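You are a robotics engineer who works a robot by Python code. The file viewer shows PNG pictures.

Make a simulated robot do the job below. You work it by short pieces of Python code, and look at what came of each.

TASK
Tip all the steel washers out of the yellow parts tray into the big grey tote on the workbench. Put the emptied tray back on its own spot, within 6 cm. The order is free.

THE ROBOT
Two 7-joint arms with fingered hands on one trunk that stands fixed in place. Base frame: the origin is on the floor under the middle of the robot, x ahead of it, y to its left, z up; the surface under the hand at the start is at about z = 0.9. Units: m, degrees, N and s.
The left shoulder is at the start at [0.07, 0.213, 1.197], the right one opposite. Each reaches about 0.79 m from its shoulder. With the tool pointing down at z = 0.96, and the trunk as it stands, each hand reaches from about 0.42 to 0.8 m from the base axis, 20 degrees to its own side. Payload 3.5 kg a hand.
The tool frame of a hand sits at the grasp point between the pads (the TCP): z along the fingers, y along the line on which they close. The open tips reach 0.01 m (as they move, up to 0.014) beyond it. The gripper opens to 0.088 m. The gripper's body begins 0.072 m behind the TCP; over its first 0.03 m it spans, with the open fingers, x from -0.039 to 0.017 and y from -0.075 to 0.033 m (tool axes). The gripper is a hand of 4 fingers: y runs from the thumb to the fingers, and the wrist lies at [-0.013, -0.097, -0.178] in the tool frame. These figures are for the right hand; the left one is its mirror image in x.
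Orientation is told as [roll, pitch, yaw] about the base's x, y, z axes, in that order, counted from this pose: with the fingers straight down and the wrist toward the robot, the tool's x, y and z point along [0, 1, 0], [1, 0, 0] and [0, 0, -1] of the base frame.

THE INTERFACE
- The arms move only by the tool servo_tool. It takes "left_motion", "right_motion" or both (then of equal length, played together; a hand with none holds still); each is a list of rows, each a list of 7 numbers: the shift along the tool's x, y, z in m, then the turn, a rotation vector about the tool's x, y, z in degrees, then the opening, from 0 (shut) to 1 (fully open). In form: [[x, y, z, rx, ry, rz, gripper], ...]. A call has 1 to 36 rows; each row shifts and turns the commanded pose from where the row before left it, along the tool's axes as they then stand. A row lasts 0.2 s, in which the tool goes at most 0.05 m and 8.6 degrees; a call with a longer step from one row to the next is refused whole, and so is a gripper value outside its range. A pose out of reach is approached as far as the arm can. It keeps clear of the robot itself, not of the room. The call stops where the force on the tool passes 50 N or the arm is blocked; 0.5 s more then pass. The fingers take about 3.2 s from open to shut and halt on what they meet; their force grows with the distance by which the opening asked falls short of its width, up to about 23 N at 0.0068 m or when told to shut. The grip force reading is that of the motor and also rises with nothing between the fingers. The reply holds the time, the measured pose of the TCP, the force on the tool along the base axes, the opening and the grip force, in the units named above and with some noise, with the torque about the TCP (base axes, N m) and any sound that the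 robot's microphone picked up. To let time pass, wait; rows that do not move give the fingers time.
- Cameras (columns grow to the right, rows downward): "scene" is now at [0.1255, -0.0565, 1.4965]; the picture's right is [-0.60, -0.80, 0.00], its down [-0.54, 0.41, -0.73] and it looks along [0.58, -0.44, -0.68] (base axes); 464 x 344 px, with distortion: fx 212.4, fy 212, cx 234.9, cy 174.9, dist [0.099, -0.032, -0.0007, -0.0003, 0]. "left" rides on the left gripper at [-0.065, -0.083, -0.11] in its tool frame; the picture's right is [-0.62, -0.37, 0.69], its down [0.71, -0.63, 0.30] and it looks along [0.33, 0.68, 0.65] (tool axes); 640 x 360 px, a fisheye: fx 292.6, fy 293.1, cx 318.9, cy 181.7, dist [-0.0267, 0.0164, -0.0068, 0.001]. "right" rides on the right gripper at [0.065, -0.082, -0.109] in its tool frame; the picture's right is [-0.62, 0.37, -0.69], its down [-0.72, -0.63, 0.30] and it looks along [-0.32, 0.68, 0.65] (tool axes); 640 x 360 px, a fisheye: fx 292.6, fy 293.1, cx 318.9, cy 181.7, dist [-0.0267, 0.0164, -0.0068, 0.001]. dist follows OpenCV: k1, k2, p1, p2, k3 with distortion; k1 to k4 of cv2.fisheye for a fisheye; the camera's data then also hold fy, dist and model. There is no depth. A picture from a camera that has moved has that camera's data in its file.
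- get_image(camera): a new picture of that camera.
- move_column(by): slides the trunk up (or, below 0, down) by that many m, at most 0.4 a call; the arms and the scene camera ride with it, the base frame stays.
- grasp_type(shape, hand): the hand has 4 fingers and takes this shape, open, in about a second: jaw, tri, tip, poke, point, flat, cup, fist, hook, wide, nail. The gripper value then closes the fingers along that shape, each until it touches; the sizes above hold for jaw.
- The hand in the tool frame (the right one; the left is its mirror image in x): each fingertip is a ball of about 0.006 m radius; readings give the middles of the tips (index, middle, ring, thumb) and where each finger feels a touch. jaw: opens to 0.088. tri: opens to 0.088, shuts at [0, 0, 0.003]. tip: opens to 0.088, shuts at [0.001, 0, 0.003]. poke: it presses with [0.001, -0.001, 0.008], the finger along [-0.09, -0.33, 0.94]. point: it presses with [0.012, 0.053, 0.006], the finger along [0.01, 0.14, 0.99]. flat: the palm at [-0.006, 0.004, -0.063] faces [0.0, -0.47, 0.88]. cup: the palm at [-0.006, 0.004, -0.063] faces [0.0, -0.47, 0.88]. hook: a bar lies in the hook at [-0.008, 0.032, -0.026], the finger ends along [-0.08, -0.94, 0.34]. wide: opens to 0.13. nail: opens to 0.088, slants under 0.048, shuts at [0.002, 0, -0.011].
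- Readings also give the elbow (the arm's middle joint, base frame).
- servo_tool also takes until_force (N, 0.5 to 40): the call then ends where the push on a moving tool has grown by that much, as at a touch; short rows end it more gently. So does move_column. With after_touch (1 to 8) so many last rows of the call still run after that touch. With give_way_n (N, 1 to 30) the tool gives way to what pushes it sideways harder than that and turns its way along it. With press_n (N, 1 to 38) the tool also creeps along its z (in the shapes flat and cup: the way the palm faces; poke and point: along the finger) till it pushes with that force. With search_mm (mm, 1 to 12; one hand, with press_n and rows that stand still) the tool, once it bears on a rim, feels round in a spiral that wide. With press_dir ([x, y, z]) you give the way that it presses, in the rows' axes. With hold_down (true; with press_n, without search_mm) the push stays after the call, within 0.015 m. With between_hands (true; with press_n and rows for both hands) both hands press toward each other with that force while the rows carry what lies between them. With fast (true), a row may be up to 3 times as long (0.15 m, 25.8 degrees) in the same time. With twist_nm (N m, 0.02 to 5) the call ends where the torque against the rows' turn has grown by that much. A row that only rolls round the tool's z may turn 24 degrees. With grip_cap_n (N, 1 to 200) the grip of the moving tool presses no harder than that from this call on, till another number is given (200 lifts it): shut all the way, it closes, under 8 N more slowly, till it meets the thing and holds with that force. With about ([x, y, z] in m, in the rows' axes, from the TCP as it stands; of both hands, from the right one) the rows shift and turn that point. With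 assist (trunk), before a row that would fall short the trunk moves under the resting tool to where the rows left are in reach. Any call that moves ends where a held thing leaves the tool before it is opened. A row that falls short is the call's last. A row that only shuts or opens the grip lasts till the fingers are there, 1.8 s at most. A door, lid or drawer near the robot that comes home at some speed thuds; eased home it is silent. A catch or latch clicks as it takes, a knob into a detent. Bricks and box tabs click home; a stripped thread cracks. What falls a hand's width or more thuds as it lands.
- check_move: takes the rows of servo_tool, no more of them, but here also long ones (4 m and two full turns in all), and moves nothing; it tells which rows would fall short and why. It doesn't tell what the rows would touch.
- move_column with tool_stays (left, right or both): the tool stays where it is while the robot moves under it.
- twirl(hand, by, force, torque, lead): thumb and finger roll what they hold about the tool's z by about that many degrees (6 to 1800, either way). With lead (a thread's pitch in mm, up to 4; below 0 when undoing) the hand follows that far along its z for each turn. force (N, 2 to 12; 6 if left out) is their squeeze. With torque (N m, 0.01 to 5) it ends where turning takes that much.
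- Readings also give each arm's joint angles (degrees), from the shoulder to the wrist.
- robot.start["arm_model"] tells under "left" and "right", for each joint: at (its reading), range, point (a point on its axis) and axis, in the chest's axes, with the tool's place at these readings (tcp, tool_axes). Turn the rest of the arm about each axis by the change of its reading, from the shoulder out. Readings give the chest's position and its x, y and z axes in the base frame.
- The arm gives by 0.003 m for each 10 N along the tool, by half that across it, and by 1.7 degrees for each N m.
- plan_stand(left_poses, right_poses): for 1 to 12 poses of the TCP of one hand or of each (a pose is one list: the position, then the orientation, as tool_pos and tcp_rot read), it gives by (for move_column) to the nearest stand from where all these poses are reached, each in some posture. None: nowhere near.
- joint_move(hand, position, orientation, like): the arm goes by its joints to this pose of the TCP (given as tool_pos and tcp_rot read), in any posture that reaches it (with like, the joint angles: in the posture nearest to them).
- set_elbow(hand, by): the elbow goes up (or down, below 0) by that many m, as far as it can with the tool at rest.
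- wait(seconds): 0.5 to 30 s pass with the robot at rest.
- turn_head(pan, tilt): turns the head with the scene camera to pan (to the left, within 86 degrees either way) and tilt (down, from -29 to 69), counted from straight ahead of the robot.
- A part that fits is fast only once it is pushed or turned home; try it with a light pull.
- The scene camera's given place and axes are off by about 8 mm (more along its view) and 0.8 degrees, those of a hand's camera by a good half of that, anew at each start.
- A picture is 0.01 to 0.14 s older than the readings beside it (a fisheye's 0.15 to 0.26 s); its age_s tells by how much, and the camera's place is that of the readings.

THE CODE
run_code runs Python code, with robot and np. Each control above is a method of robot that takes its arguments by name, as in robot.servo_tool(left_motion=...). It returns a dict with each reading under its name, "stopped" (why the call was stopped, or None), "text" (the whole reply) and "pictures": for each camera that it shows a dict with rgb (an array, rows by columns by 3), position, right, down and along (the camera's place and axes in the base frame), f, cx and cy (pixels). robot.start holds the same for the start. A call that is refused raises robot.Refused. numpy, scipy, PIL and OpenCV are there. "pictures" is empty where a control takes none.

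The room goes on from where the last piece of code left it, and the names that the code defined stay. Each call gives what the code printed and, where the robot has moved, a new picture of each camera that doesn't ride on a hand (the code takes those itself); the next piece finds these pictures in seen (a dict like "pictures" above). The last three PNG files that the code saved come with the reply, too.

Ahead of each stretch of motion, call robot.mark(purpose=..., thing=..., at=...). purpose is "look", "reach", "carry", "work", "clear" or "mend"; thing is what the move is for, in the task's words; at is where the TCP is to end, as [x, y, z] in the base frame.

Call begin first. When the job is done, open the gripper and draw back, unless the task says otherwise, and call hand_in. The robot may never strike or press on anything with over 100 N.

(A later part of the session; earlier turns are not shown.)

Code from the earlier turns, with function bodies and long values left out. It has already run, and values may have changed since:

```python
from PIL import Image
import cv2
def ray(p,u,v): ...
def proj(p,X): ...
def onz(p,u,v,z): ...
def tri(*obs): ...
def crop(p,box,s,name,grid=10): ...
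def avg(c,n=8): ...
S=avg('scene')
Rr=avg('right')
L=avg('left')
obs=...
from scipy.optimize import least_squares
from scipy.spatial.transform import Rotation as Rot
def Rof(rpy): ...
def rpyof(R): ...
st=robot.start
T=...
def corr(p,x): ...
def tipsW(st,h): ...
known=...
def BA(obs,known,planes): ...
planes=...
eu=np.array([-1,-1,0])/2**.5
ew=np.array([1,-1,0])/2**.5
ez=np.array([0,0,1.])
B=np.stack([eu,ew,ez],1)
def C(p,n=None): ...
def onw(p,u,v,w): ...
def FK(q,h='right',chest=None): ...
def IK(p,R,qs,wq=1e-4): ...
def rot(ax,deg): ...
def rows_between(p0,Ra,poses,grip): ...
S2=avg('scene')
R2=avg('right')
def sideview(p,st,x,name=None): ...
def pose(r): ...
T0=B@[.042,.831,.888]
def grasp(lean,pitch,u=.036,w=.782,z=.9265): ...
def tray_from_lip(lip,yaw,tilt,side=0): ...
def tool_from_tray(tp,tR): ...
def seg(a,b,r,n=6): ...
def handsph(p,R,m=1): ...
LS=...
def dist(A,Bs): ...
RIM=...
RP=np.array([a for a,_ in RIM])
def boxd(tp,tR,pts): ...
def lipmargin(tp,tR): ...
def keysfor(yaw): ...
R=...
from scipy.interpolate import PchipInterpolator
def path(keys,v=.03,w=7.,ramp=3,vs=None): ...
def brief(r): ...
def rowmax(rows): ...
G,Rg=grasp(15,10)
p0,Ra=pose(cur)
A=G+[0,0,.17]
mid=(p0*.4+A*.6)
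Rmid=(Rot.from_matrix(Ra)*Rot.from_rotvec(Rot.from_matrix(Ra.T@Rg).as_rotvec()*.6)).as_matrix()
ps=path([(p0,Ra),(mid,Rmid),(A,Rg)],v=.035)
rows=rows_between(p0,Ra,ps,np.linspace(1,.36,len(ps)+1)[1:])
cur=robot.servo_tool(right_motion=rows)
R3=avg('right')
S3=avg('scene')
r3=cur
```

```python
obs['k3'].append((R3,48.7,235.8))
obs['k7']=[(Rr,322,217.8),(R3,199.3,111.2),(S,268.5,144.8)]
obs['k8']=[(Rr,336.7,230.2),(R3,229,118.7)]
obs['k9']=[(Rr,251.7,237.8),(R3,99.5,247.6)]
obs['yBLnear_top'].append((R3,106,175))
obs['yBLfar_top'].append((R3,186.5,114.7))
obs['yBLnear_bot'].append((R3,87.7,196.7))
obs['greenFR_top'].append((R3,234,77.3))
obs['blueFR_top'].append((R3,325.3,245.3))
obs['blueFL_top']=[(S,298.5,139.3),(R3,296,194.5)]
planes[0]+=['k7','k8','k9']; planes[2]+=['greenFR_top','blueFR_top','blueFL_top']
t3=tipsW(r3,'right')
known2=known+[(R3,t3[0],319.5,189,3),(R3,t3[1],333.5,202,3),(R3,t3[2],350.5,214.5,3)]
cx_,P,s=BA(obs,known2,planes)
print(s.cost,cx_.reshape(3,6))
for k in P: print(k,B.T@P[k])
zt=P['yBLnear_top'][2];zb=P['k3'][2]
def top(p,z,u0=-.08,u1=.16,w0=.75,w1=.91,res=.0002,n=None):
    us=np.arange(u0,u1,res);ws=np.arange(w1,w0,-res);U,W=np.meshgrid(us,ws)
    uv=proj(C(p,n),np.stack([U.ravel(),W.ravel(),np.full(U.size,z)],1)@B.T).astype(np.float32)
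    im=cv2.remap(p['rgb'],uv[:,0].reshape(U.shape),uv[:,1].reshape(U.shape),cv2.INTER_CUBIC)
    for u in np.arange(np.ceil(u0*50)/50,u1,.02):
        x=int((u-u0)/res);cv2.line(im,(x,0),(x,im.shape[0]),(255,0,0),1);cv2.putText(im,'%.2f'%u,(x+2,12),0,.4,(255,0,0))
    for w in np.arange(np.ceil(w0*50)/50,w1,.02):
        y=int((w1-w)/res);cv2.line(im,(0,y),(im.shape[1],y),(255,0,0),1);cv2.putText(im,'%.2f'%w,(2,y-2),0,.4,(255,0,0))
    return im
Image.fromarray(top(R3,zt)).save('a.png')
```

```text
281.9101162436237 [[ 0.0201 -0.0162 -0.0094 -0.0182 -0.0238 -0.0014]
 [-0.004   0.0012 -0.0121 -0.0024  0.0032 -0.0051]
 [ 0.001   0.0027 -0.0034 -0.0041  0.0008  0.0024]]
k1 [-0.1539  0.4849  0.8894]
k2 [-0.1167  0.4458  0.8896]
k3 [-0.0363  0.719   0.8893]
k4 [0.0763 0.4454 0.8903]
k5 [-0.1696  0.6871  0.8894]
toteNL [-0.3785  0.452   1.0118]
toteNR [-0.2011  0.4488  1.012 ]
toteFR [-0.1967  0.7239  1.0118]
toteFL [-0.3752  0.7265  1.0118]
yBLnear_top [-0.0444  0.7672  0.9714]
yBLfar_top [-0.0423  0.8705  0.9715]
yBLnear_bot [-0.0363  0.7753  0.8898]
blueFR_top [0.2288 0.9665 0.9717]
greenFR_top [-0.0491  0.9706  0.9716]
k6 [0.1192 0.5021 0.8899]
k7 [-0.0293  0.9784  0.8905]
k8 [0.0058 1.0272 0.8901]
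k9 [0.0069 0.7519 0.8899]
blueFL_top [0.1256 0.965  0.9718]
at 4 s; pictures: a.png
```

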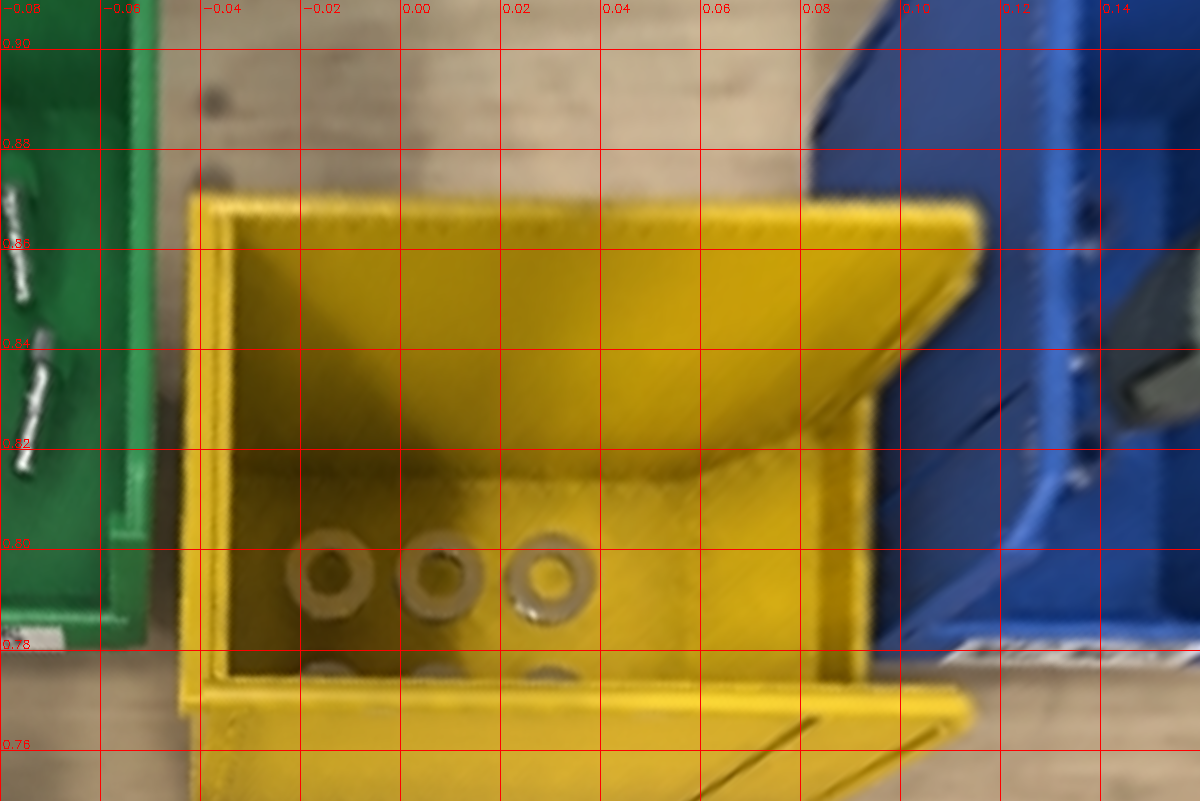

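```python
for k,o in obs.items():
    print(k,[(p['n'][0]+('3' if p is R3 else ''),(proj(C(p),P[k])[0]-[u,v]).round(1).tolist()) for p,u,v in o])
for i in range(3):
    r=robot.get_image(camera='right');p=r['pictures']['right'];print(r['time'],p['position'],p['along'],p['right'],p['age_s'],r.get('right_tool_pos'))
print(R3['position'],R3['along'],R3['right'])
T,R=pose(r3);print(R.T@(R3['position']-T),R.T@R3['along'],R.T@R3['right'])
T,R=pose(st);print(R.T@(Rr['position']-T),R.T@Rr['along'],R.T@Rr['right'])
R4=avg('right');R4['n']='right'
print(cv2.phaseCorrelate(R3['rgb'][60:330,20:250].mean(2),R4['rgb'][60:330,20:250].mean(2)))
print(cv2.phaseCorrelate(Rr['rgb'][20:300,100:240].mean(2),R2['rgb'][20:300,100:240].mean(2)),R2['position'],R2['along'],Rr['position'],Rr['along'])
```

```text
k1 [('s', [0.1, -0.5]), ('r', [-0.4, -0.1]), ('l', [-0.0, -0.1])]
k2 [('s', [-0.3, -0.4]), ('r', [-0.2, 0.1]), ('l', [0.1, 0.0])]
k3 [('s', [1.4, -0.7]), ('r', [-0.4, -0.4]), ('l', [0.1, -0.1]), ('r3', [-0.1, -0.1])]
k4 [('s', [-0.4, 0.5]), ('r', [0.3, 0.1])]
k5 [('s', [1.0, -0.9]), ('r', [-0.4, -0.3]), ('l', [-0.2, 0.1])]
toteNL [('s', [0.4, -0.2]), ('r', [-0.1, -0.1]), ('l', [-0.2, 0.1])]
toteNR [('s', [-1.3, 0.7]), ('r', [-0.0, 0.5]), ('l', [0.2, -0.4])]
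toteFR [('s', [0.8, -1.3]), ('r', [-0.2, -0.1]), ('l', [-0.2, 0.5])]
toteFL [('s', [1.7, -1.5]), ('r', [-1.1, 0.2]), ('l', [-0.9, 0.1])]
yBLnear_top [('s', [1.1, -1.8]), ('r', [0.0, -1.4]), ('l', [2.0, 0.6]), ('r3', [-0.0, -0.4])]
yBLfar_top [('s', [2.2, -2.1]), ('r', [0.0, -0.8]), ('r3', [-0.5, 0.1])]
yBLnear_bot [('s', [1.8, -1.1]), ('r', [-0.3, -0.0]), ('l', [-0.1, 0.1]), ('r3', [-0.3, -0.2])]
blueFR_top [('s', [3.5, -1.7]), ('r', [-0.9, -1.3]), ('r3', [-0.8, -0.2])]
greenFR_top [('s', [2.9, -2.3]), ('r', [-0.1, -0.3]), ('r3', [-0.9, -0.2])]
k6 [('s', [0.3, 0.3]), ('r', [0.1, -0.2])]
k7 [('r', [0.9, 0.7]), ('r3', [0.8, 0.4]), ('s', [-4.2, 3.0])]
k8 [('r', [0.6, 0.3]), ('r3', [-0.4, -0.0])]
k9 [('r', [-0.2, -0.1]), ('r3', [0.1, -0.0])]
blueFL_top [('s', [2.7, -1.9]), ('r3', [-1.5, -0.3])]
Traceback (most recent call last):
  File "code14", line 4, in <module>
    r=robot.get_image(camera='right');p=r['pictures']['right'];print(r['time'],p['position'],p['along'],p['right'],p['age_s'],r.get('right_tool_pos'))
                                                                     ~^^^^^^^^
KeyError: 'time'
at 4 s; pictures: none, as the robot has not moved
```

```python
obs['k8'].append(obs['k7'].pop())
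cx_,P,s=BA(obs,known2,planes)
print(s.cost,cx_.reshape(3,6))
for k in P: print(k,B.T@P[k])
zt=P['yBLnear_top'][2];zb=P['k3'][2]
Image.fromarray(top(R3,zt)).save('a.png')
for uv in [(87.7,196.7),(120,237),(163,290)]: print(B.T@onz(C(R3),*uv,zb))
wf=(B.T@P['yBLfar_top'])[1]-.005
for uv in [(208,233),(230,246),(239,250),(260,248),(263.5,239),(259,232)]: print('profile',B.T@onw(C(R3),*uv,wf))
```

```text
22.934652552210505 [[ 0.0036 -0.0042 -0.0098  0.0047  0.0062  0.0027]
 [-0.0025  0.0024 -0.0107 -0.0017  0.0029 -0.0072]
 [ 0.0043  0.001  -0.0048 -0.0016  0.002   0.0001]]
k1 [-0.15    0.4867  0.8951]
k2 [-0.1134  0.448   0.8952]
k3 [-0.0339  0.7188  0.895 ]
k4 [0.0776 0.447  0.8952]
k5 [-0.1651  0.6868  0.8954]
toteNL [-0.3707  0.4534  1.0176]
toteNR [-0.1967  0.4501  1.0176]
toteFR [-0.1918  0.7219  1.0176]
toteFL [-0.3674  0.7244  1.0176]
yBLnear_top [-0.0419  0.7676  0.9733]
yBLfar_top [-0.04    0.8704  0.9732]
yBLnear_bot [-0.0338  0.7742  0.8953]
blueFR_top [0.2325 0.969  0.9732]
greenFR_top [-0.0467  0.9705  0.9733]
k6 [0.1205 0.5031 0.8951]
k7 [-0.029   0.9728  0.8954]
k8 [0.0067 1.0219 0.8955]
k9 [0.0083 0.7512 0.8952]
blueFL_top [0.1295 0.9675 0.9732]
[-0.0338  0.7743  0.895 ]
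[0.0169 0.7757 0.895 ]
[0.0896 0.7712 0.895 ]
profile [0.0938 0.8654 0.8999]
profile [0.1184 0.8654 0.9197]
profile [0.1263 0.8654 0.929 ]
profile [0.1263 0.8654 0.9621]
profile [0.1135 0.8654 0.9754]
profile [0.1029 0.8654 0.976 ]
at 4 s; pictures: a.png
```

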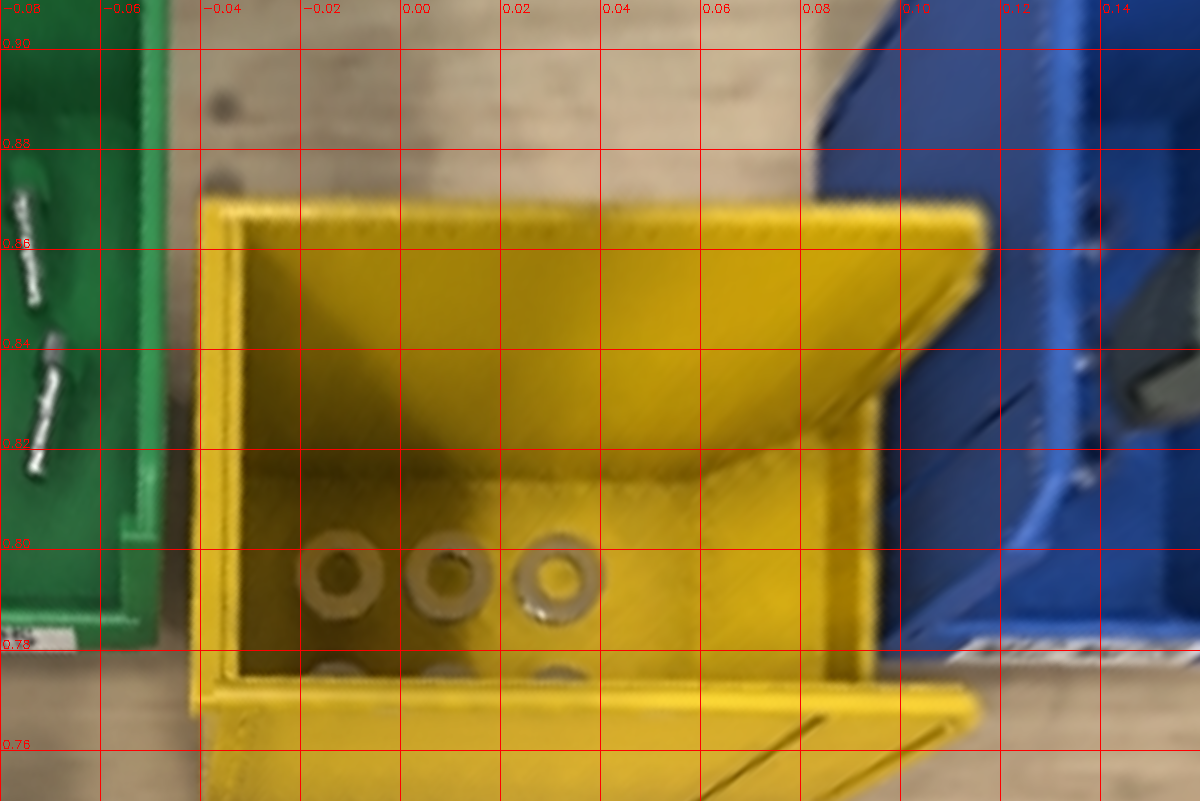

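```python
G,Rg=grasp(15,10,u=.038,w=.7725,z=.935);Rg=rot(ez,-.6)@Rg
p0,Ra=pose(cur)
ps=path([(p0,Ra),(G+[0,0,.06],Rg),(G,Rg)],vs=[.03,.015])
rows=rows_between(p0,Ra,ps,np.linspace(.36,.28,len(ps)+1)[1:]);print(rowmax(rows))
robot.mark(purpose='reach',thing='yellow parts tray',at=[float(x) for x in G])
cur=robot.servo_tool(right_motion=rows);brief(cur)
R4=avg('right');R4['n']='right';r4=cur;L4=avg('left');L4['n']='left'
crop(R4,(0,0,640,360),2,'a.png',20)
crop(R4,(100,0,440,360),4,'b.png',20)
for k in ('yBLnear_top','yBLfar_top','yBLnear_bot','greenFR_top','k3','k9','blueFL_top'): print(k,proj(C(R4),P[k]))
print(proj(C(R4),tipsW(r4,'right')))
```

```text
(10, np.float64(0.0293), np.float64(0.23))
stopped None t 6.9 bench [0.0373 0.7745 0.9366] rot [-15.5, -9.9, -42.9]
  right_wrist_force: [-0.9, -0.4, 0.4]
  right_wrist_torque: [-0.05, 0.01, 0.04]
  right_finger_gap: 0.0378
  right_grasp_force: 0.0
  right_shape: wide
  right_fingertips: [[0.005, 0.025, 0.003], [-0.0088, 0.0237, 0.0034], [-0.0225, 0.025, 0.0004], [0.0005, -0.0241, 0.0017]]
  right_joint angles: [104.6, -1.0, -55.8, 87.4, -13.9, 8.9, 39.4]
  right_elbow: [0.3603, -0.2333, 1.2556]
  right joints allow a turn about the tool's z of: [90.0, -80.0]
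  trunk travel left (down, up): [-0.76, 0.08]
yBLnear_top [[303.2999  71.7206]]
yBLfar_top [[346.7446  39.3542]]
yBLnear_bot [[188.03   139.5927]]
greenFR_top [[359.0664  20.9377]]
k3 [[118.961  204.1073]]
k9 [[207.5774 227.1893]]
blueFL_top [[409.9521 165.2455]]
[[316.8908 193.1944]
 [329.2942 210.3519]
 [346.2132 222.4001]
 [287.9785 261.5614]]
at 7 s; pictures: scene, a.png, b.png
```

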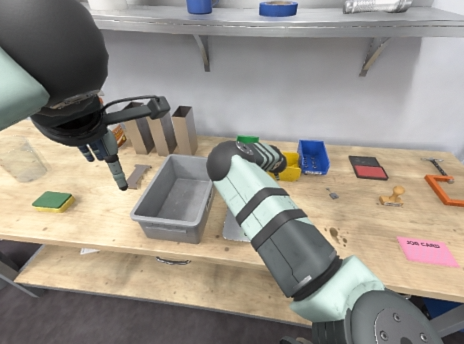

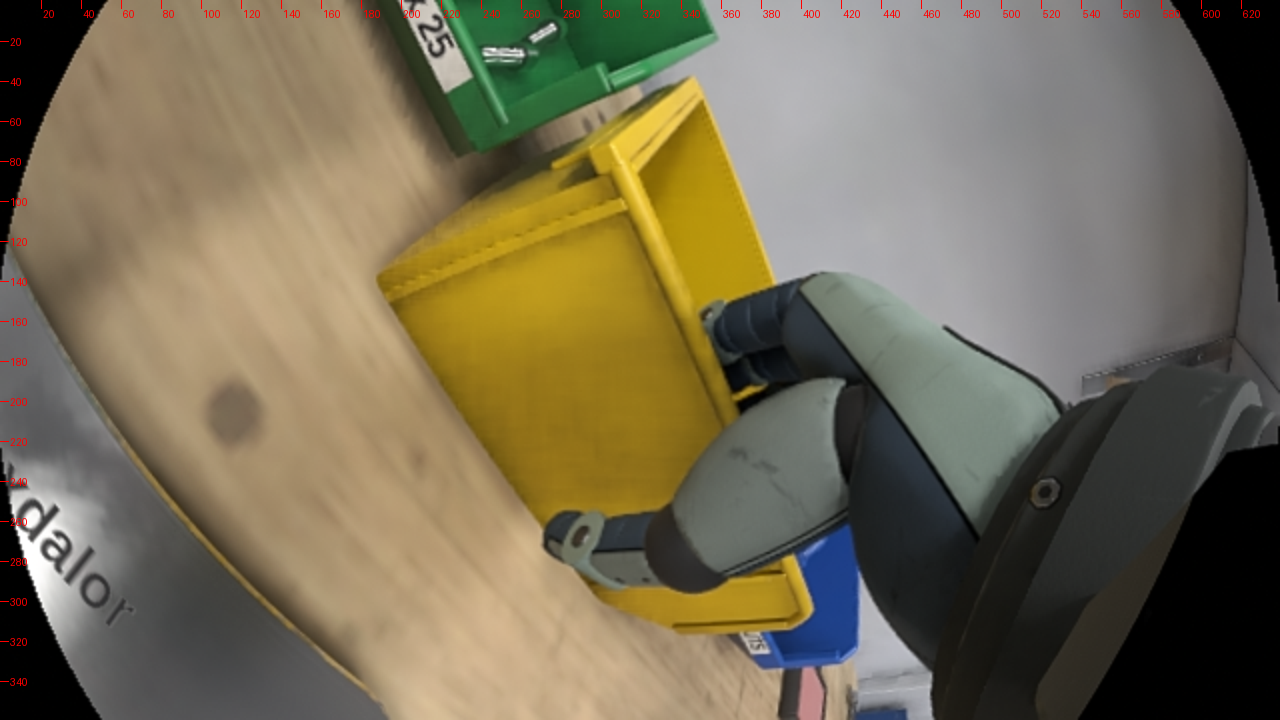

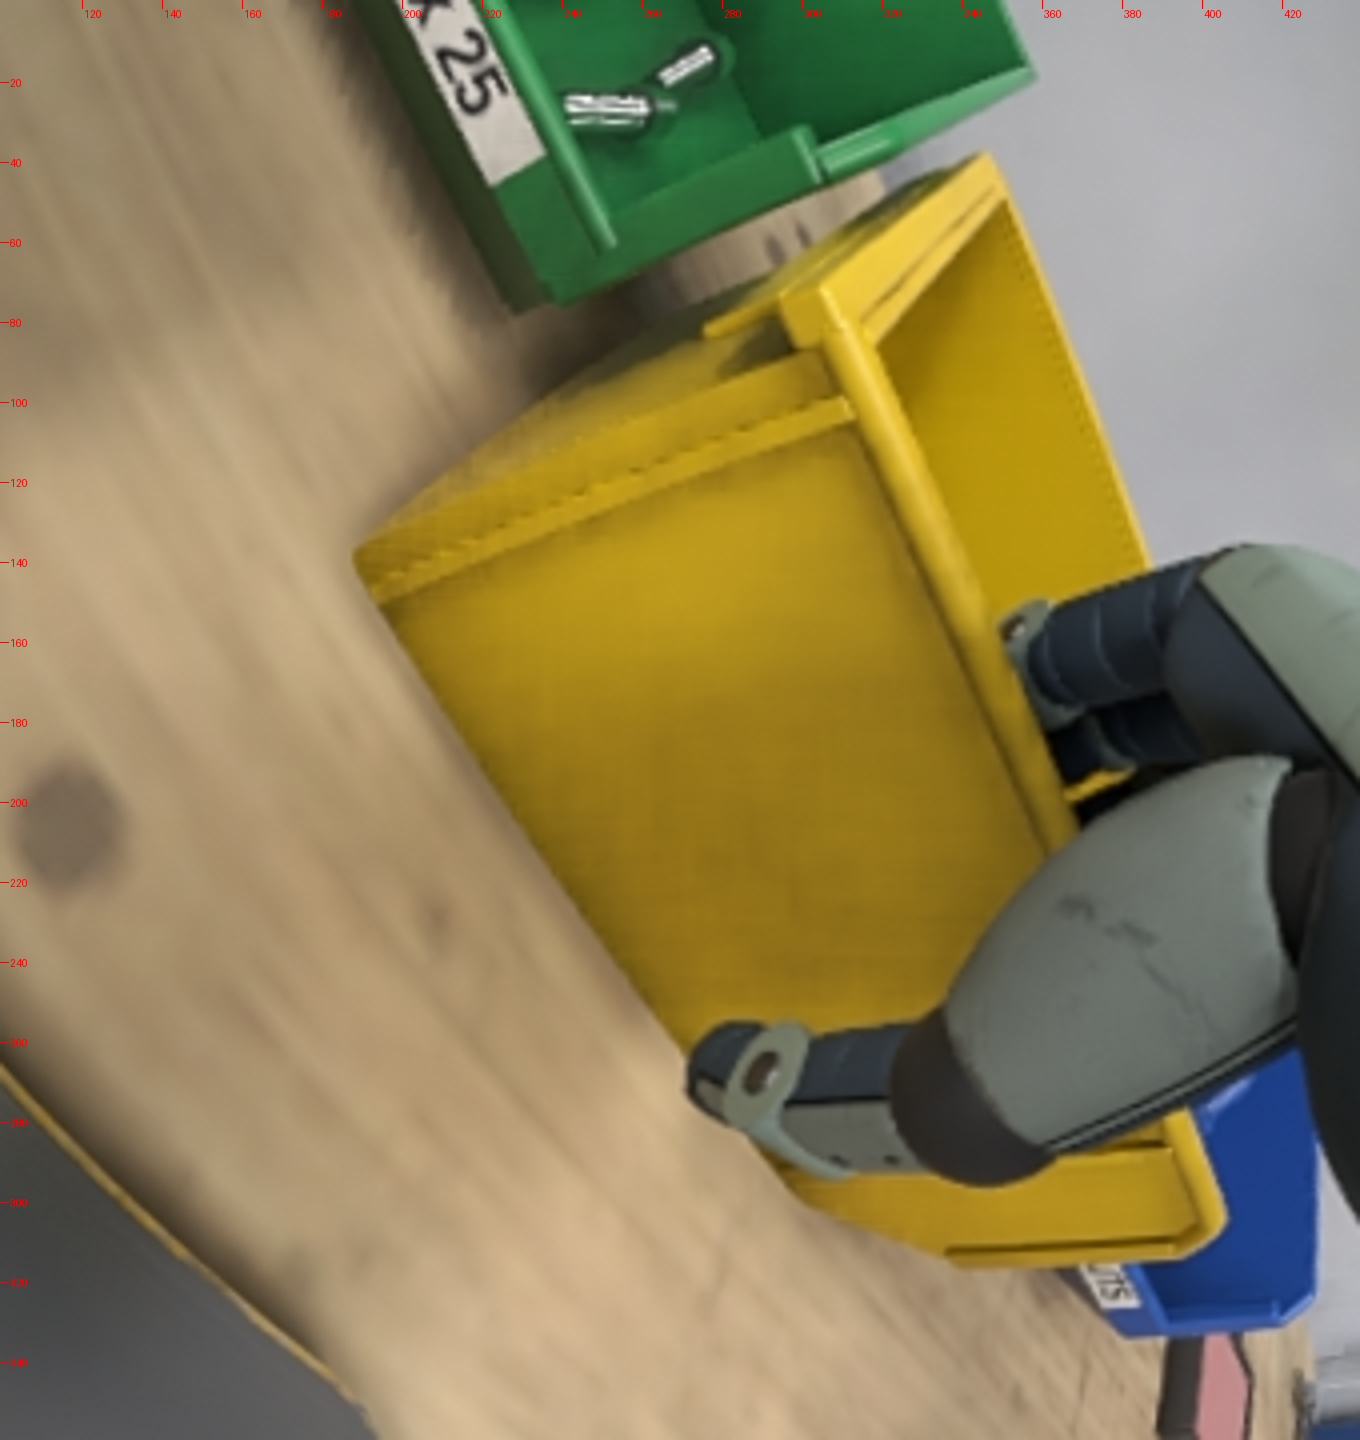

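```python
cur=robot.servo_tool(right_motion=[[0,0,0,0,0,0,0],[0,0,0,0,0,0,0]]);brief(cur)
R5=avg('right');R5['n']='right';r5=cur
crop(R5,(100,0,440,360),4,'b.png',20)
```

```text
stopped None t 9.3 bench [0.0371 0.774  0.9361] rot [-15.6, -9.7, -42.8]
  right_wrist_force: [0.8, -0.4, -0.6]
  right_mean force: [0.21, -0.01, 0.17]
  right_wrist_torque: [0.01, 0.01, 0.02]
  right_finger_gap: 0.0
  right_grasp_force: 22.8
  right_shape: wide
  right_fingertips: [[0.0048, 0.0038, 0.0033], [-0.0086, 0.003, 0.0031], [-0.0234, 0.0018, -0.0004], [0.0009, -0.0065, 0.0027]]
  right_touch: [[0.0052, 0.0005, 0.0027], [-0.0081, 0.0001, 0.002], [-0.0223, -0.0026, -0.0013], [0.0011, -0.0028, 0.0015]]
  right_joint angles: [104.5, -1.1, -55.8, 87.6, -13.9, 9.0, 39.3]
  right_elbow: [0.3604, -0.2332, 1.2553]
  right joints allow a turn about the tool's z of: [90.0, -80.0]
  trunk travel left (down, up): [-0.76, 0.08]
at 10 s; pictures: scene, b.png
```

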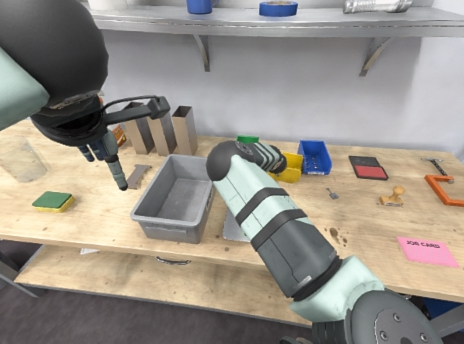

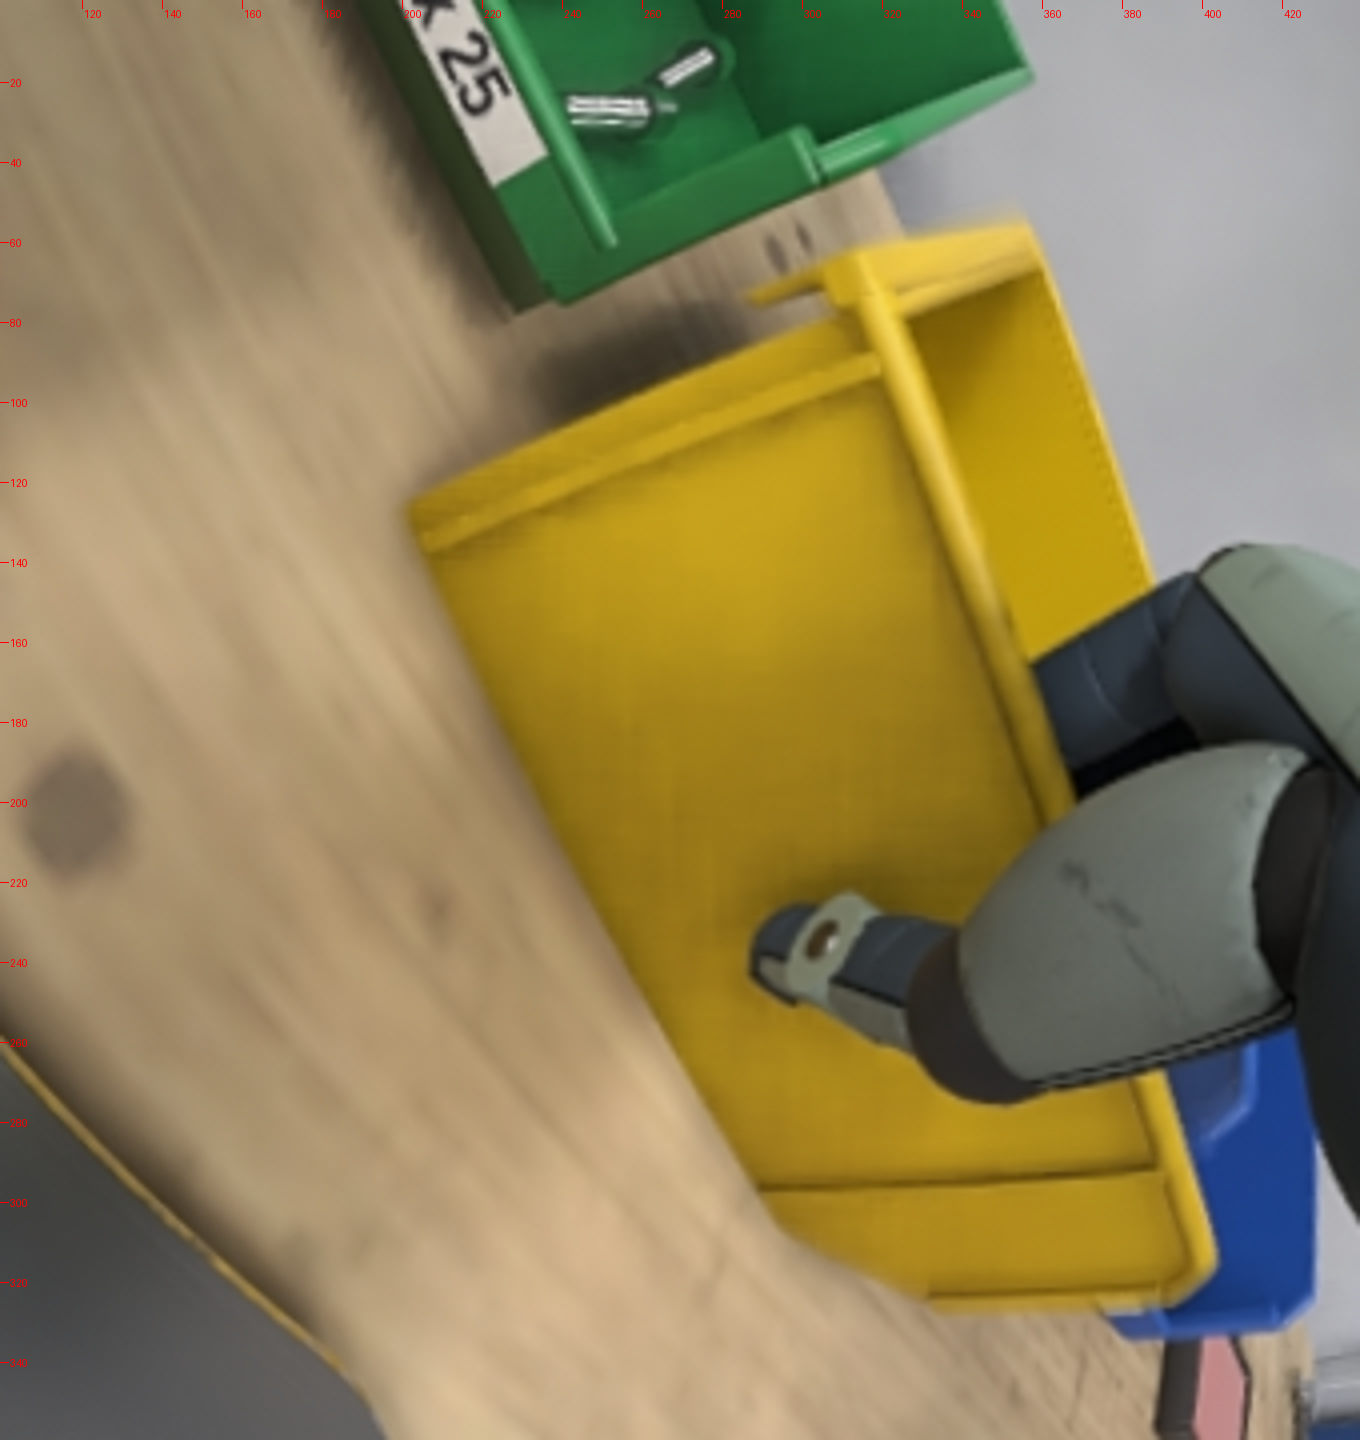

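```python
R5=avg('right');R5['n']='right';S5=avg('scene');S5['n']='scene'
obs['k3'].append((R4,117,205));obs['k9'].append((R4,208.5,228.5));obs['k7'].append((R4,293.3,62));obs['k8'].append((R4,300.5,58.5))
obs['yBLnear_top'].append((R4,304.5,70.7));obs['yBLfar_top'].append((R4,346.7,37.3));obs['yBLnear_bot'].append((R4,187.3,138));obs['greenFR_top'].append((R4,358.7,18.5))
obs['yFnear_top']=[(R4,405.7,304.5),(R3,225.7,311)]
obs['yFnear_lip']=[(R4,336.5,312.7),(R3,194,309.7)]
obs['yFnear_rib']=[(R4,393,311.3),(R3,221,312.8)]
cx_,P,s=BA(obs,known2,planes);print(s.cost,cx_.reshape(3,6))
for k in P: print(k,B.T@P[k])
crop(R5,(100,0,440,360),4,'b.png',20)
a=crop(S2,(270,130,340,190),10,'a.png');b=crop(S5,(270,130,340,190),10,'a.png')
Image.fromarray(np.hstack([np.array(a),np.array(b)])).save('a.png')
```

```text
1995.0353180932582 [[ 0.0062 -0.0022 -0.0122  0.0072 -0.0022  0.0143]
 [-0.0034  0.0014 -0.0091 -0.0069  0.0089  0.0078]
 [-0.0005 -0.0009  0.0003  0.0133 -0.0004  0.0138]]
k1 [-0.1584  0.492   0.8845]
k2 [-0.1215  0.4519  0.8845]
k3 [-0.034   0.724   0.8861]
k4 [0.073  0.4485 0.8846]
k5 [-0.1707  0.6969  0.8849]
toteNL [-0.3835  0.4616  1.0112]
toteNR [-0.2051  0.455   1.0113]
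toteFR [-0.1959  0.7318  1.0113]
toteFL [-0.3759  0.7387  1.0113]
yBLnear_top [-0.0418  0.7701  0.9733]
yBLfar_top [-0.0394  0.8733  0.9739]
yBLnear_bot [-0.0336  0.7844  0.8852]
blueFR_top [0.2327 0.9662 0.9737]
greenFR_top [-0.0455  0.9743  0.9742]
k6 [0.1173 0.505  0.8843]
k7 [-0.027   0.9895  0.8841]
k8 [-0.005   1.051   0.8748]
k9 [0.0102 0.756  0.8899]
blueFL_top [0.13   0.9671 0.9739]
yFnear_top [0.1131 0.7696 0.9735]
yFnear_lip [0.1177 0.7695 0.9212]
yFnear_rib [0.1176 0.7684 0.9637]
at 10 s; pictures: b.png, a.png
```

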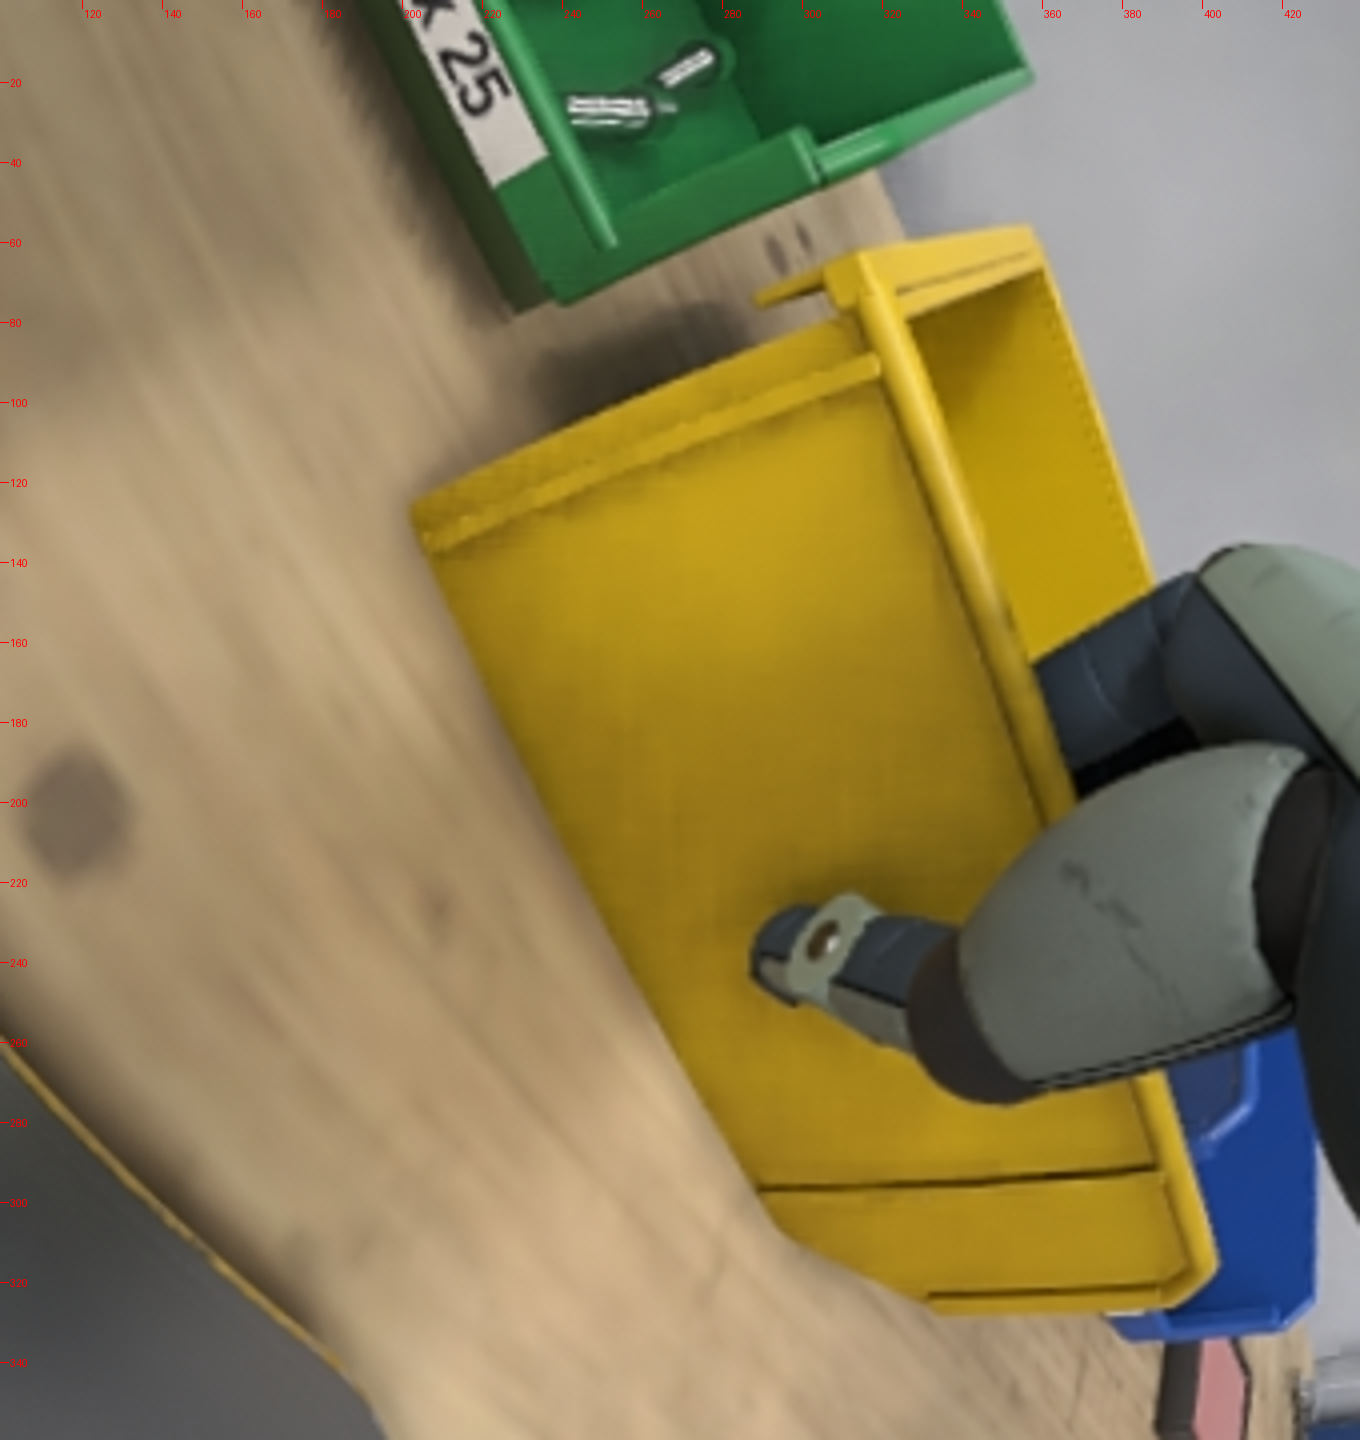

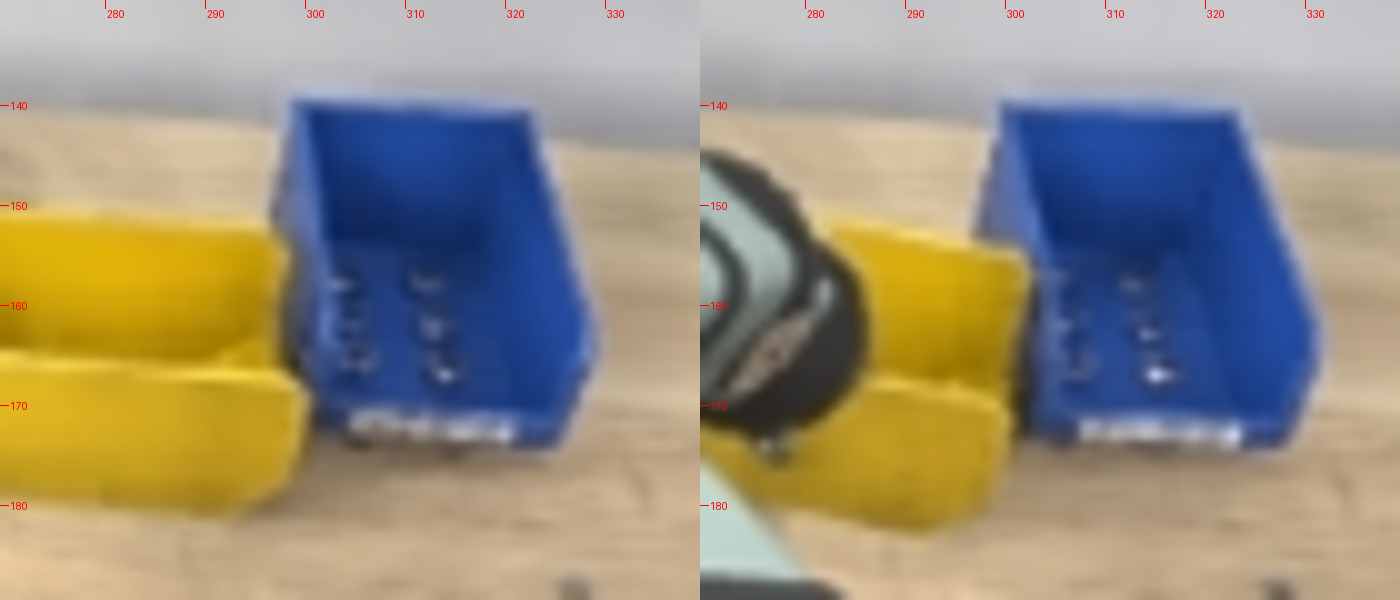

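```python
obs['k7'].pop();obs['k8'].pop()
cx_,P,s=BA(obs,known2,planes);print(s.cost,cx_.reshape(3,6))
for k in P: print(k,B.T@P[k])
zb=P['k3'][2]
tk=['yBLnear_top','yBLfar_top','yBLnear_bot','yFnear_top','yFnear_lip','yFnear_rib']
d=P['yBLfar_top']-P['yBLnear_top'];yaw0=np.degrees(np.arctan2(-d@eu,d@ew));TR0=rot(ez,yaw0)@B
T0=(P['yBLfar_top']+P['yBLnear_top'])/2+TR0[:,0]*.083;T0[2]=zb
print('yaw0',yaw0,'T0',B.T@T0)
TM={k:TR0.T@(P[k]-T0) for k in tk}
def traypose(p,uv,init):
    def f(x):
        R=Rot.from_rotvec(x[3:]).as_matrix()@init[1]
        return np.concatenate([proj(C(p),init[0]+x[:3]+R@TM[k])[0]-uv[k] for k in uv])
    s=least_squares(f,np.zeros(6),x_scale=.01)
    tp,tR=init[0]+s.x[:3],Rot.from_rotvec(s.x[3:]).as_matrix()@init[1]
    print('res',s.fun.round(1),'pos',B.T@tp,'rot uwz',Rot.from_matrix(B.T@tR).as_euler('xyz',degrees=True))
    return tp,tR
uv5=dict(zip(tk,[(314.5,62),(357,55.3),(201.5,125),(403.7,315.5),(331.7,323),(390,321.5)]))
tp5=traypose(R5,uv5,(T0,TR0))
```

```text
34.38639468088395 [[ 0.0046 -0.005  -0.0101  0.0026  0.0054 -0.0005]
 [-0.0017  0.0028 -0.0107 -0.0006 -0.0002 -0.0102]
 [ 0.005   0.0016 -0.0057 -0.0046  0.0025 -0.0015]]
k1 [-0.1487  0.4853  0.8958]
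k2 [-0.112   0.4469  0.8959]
k3 [-0.0335  0.7175  0.8952]
k4 [0.0789 0.4465 0.896 ]
k5 [-0.1643  0.6849  0.8961]
toteNL [-0.3692  0.4516  1.0177]
toteNR [-0.1954  0.4489  1.0177]
toteFR [-0.1913  0.7201  1.0177]
toteFL [-0.3664  0.7218  1.0177]
yBLnear_top [-0.0418  0.7664  0.9744]
yBLfar_top [-0.0408  0.8687  0.974 ]
yBLnear_bot [-0.0342  0.7732  0.8961]
blueFR_top [0.2311 0.9676 0.974 ]
greenFR_top [-0.0483  0.968   0.974 ]
k6 [0.1215 0.5028 0.8958]
k7 [-0.0293  0.9705  0.8962]
k8 [0.0062 1.0193 0.8963]
k9 [0.0089 0.75   0.8966]
blueFL_top [0.1284 0.9655 0.9741]
yFnear_top [0.1135 0.7692 0.9753]
yFnear_lip [0.1186 0.7687 0.923 ]
yFnear_rib [0.1181 0.768  0.9656]
yaw0 -0.5499052064612494 T0 [0.0417 0.8168 0.8952]
res [ 0.3 -1.4  0.7  0.   0.1  2.  -0.5 -0.5 -0.4 -0.1 -0.3  0.1] pos [0.0478 0.8176 0.894 ] rot uwz [-0.3107  0.2199 -9.8633]
at 10 s; pictures: none, as the robot has not moved
```

```python
p0,Ra=pose(cur)
Gg,Rgg=p0,Ra
k1=(p0+B@[0,-.003,.008],rot(ez,5)@Ra)
k2=(p0+B@[0,-.012,.04],rot(ez,6.5)@Ra)
k3=(p0+B@[0,-.035,.105],rot(ez,8)@Ra)
ps=path([(p0,Ra),k1,k2,k3],vs=[.006,.013,.02],w=3.,ramp=2)
rows=rows_between(p0,Ra,ps,0);print(rowmax(rows))
robot.mark(purpose='carry',thing='yellow parts tray',at=[float(x) for x in k3[0]])
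cur=robot.servo_tool(right_motion=rows);brief(cur)
R6=avg('right');R6['n']='right';r6=cur
crop(R6,(100,0,440,360),4,'b.png',20)
```

```text
(9, np.float64(0.021), np.float64(2.81))
stopped None t 11.9 bench [0.0383 0.7399 1.0414] rot [-15.6, -9.8, -35.0]
  right_wrist_force: [0.2, 0.3, -2.1]
  right_wrist_torque: [0.08, 0.04, -0.01]
  right_finger_gap: 0.0
  right_grasp_force: 22.5
  right_shape: wide
  right_fingertips: [[0.0056, 0.0052, 0.0038], [-0.0103, 0.002, 0.0033], [-0.023, 0.0011, -0.0001], [0.0019, -0.0051, 0.0013]]
  right_touch: [[0.0057, 0.0016, 0.0024], [-0.0089, -0.0011, 0.0019], [-0.0212, -0.0028, -0.0018], [0.0011, -0.0019, 0.0018]]
  right_joint angles: [119.5, -7.2, -64.8, 101.8, -28.6, 11.2, 23.0]
  right_elbow: [0.335, -0.2008, 1.3318]
  right joints allow a turn about the tool's z of: [140.0, -90.0]
  trunk travel left (down, up): [-0.76, 0.08]
at 12 s; pictures: scene, b.png
```

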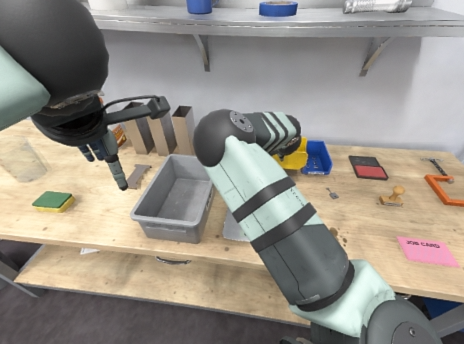

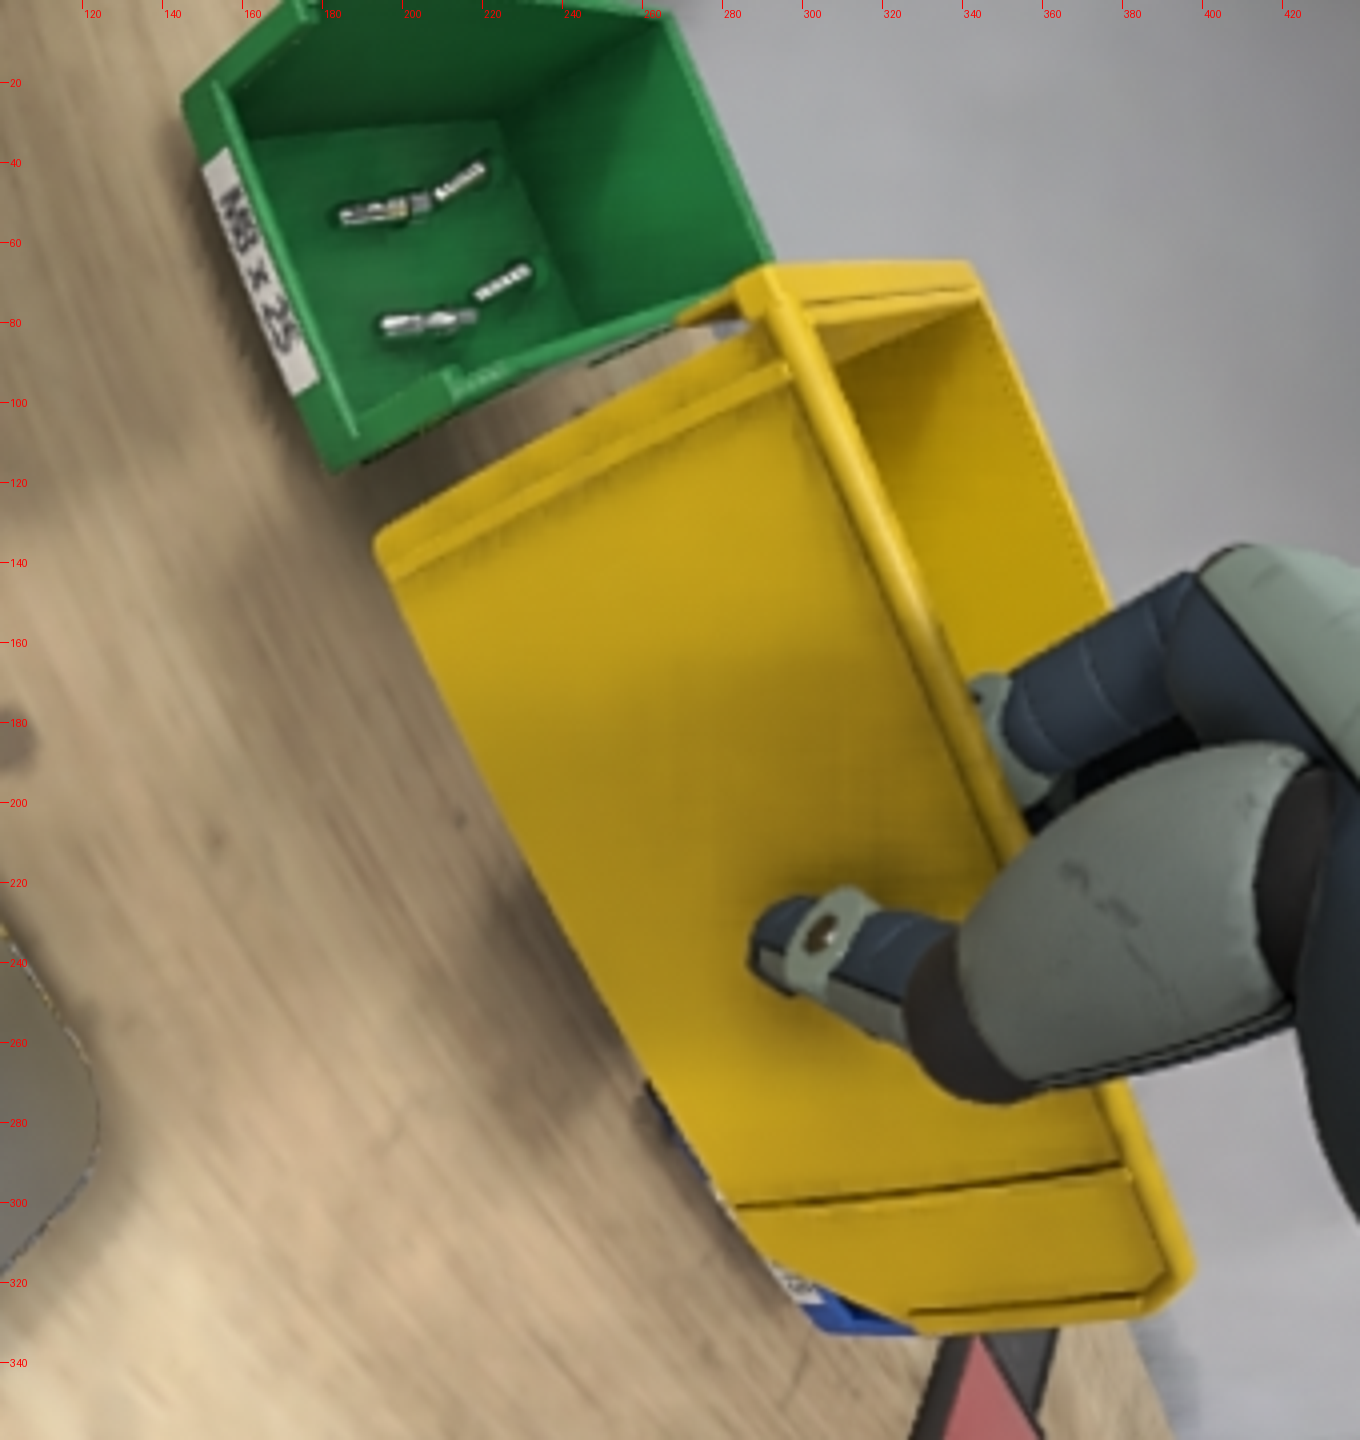

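```python
uv6=dict(zip(tk,[(291.5,65.3),(342.3,64.3),(192.3,133),(398,317),(326.5,327),(384,322.5)]))
p6,Ra6=pose(r6);p5,Ra5=pose(r5)
tp6=traypose(R6,uv6,(p6+Ra6@Ra5.T@(tp5[0]-p5),Ra6@Ra5.T@tp5[1]))
for (tp,tR),(p,R) in ((tp5,(p5,Ra5)),(tp6,(p6,Ra6))): print('TCP in tray',tR.T@(p-tp))
a=robot.get_image(camera='right')['pictures']['right'];import time;time.sleep(1.5);b=robot.get_image(camera='right')['pictures']['right']
def ymask(p):
    x=p['rgb'].astype(float);return np.clip(((x[...,0]+x[...,1])/2-x[...,2])/(x.sum(2)/3+10),0,1.)
for q in (a,b): print(cv2.phaseCorrelate(ymask(R6)[50:170,180:380],ymask(q)[50:170,180:380]))
crop(b,(100,0,440,360),4,'b.png',20)
```

```text
res [ 0.3 -1.3  0.3 -0.5  0.6  2.  -0.9 -1.2 -0.4  0.3  0.   0.8] pos [0.0463 0.7838 0.9895] rot uwz [-1.4792 -3.0497 -4.8578]
TCP in tray [-0.0032 -0.0451  0.0418]
TCP in tray [-0.0014 -0.0457  0.0509]
((-0.014793446478591932, 0.00046580125950868023), 1.0013356944390945)
((0.006514619329649918, 0.0022701754807670227), 1.0108511018860715)
at 12 s; pictures: b.png
```

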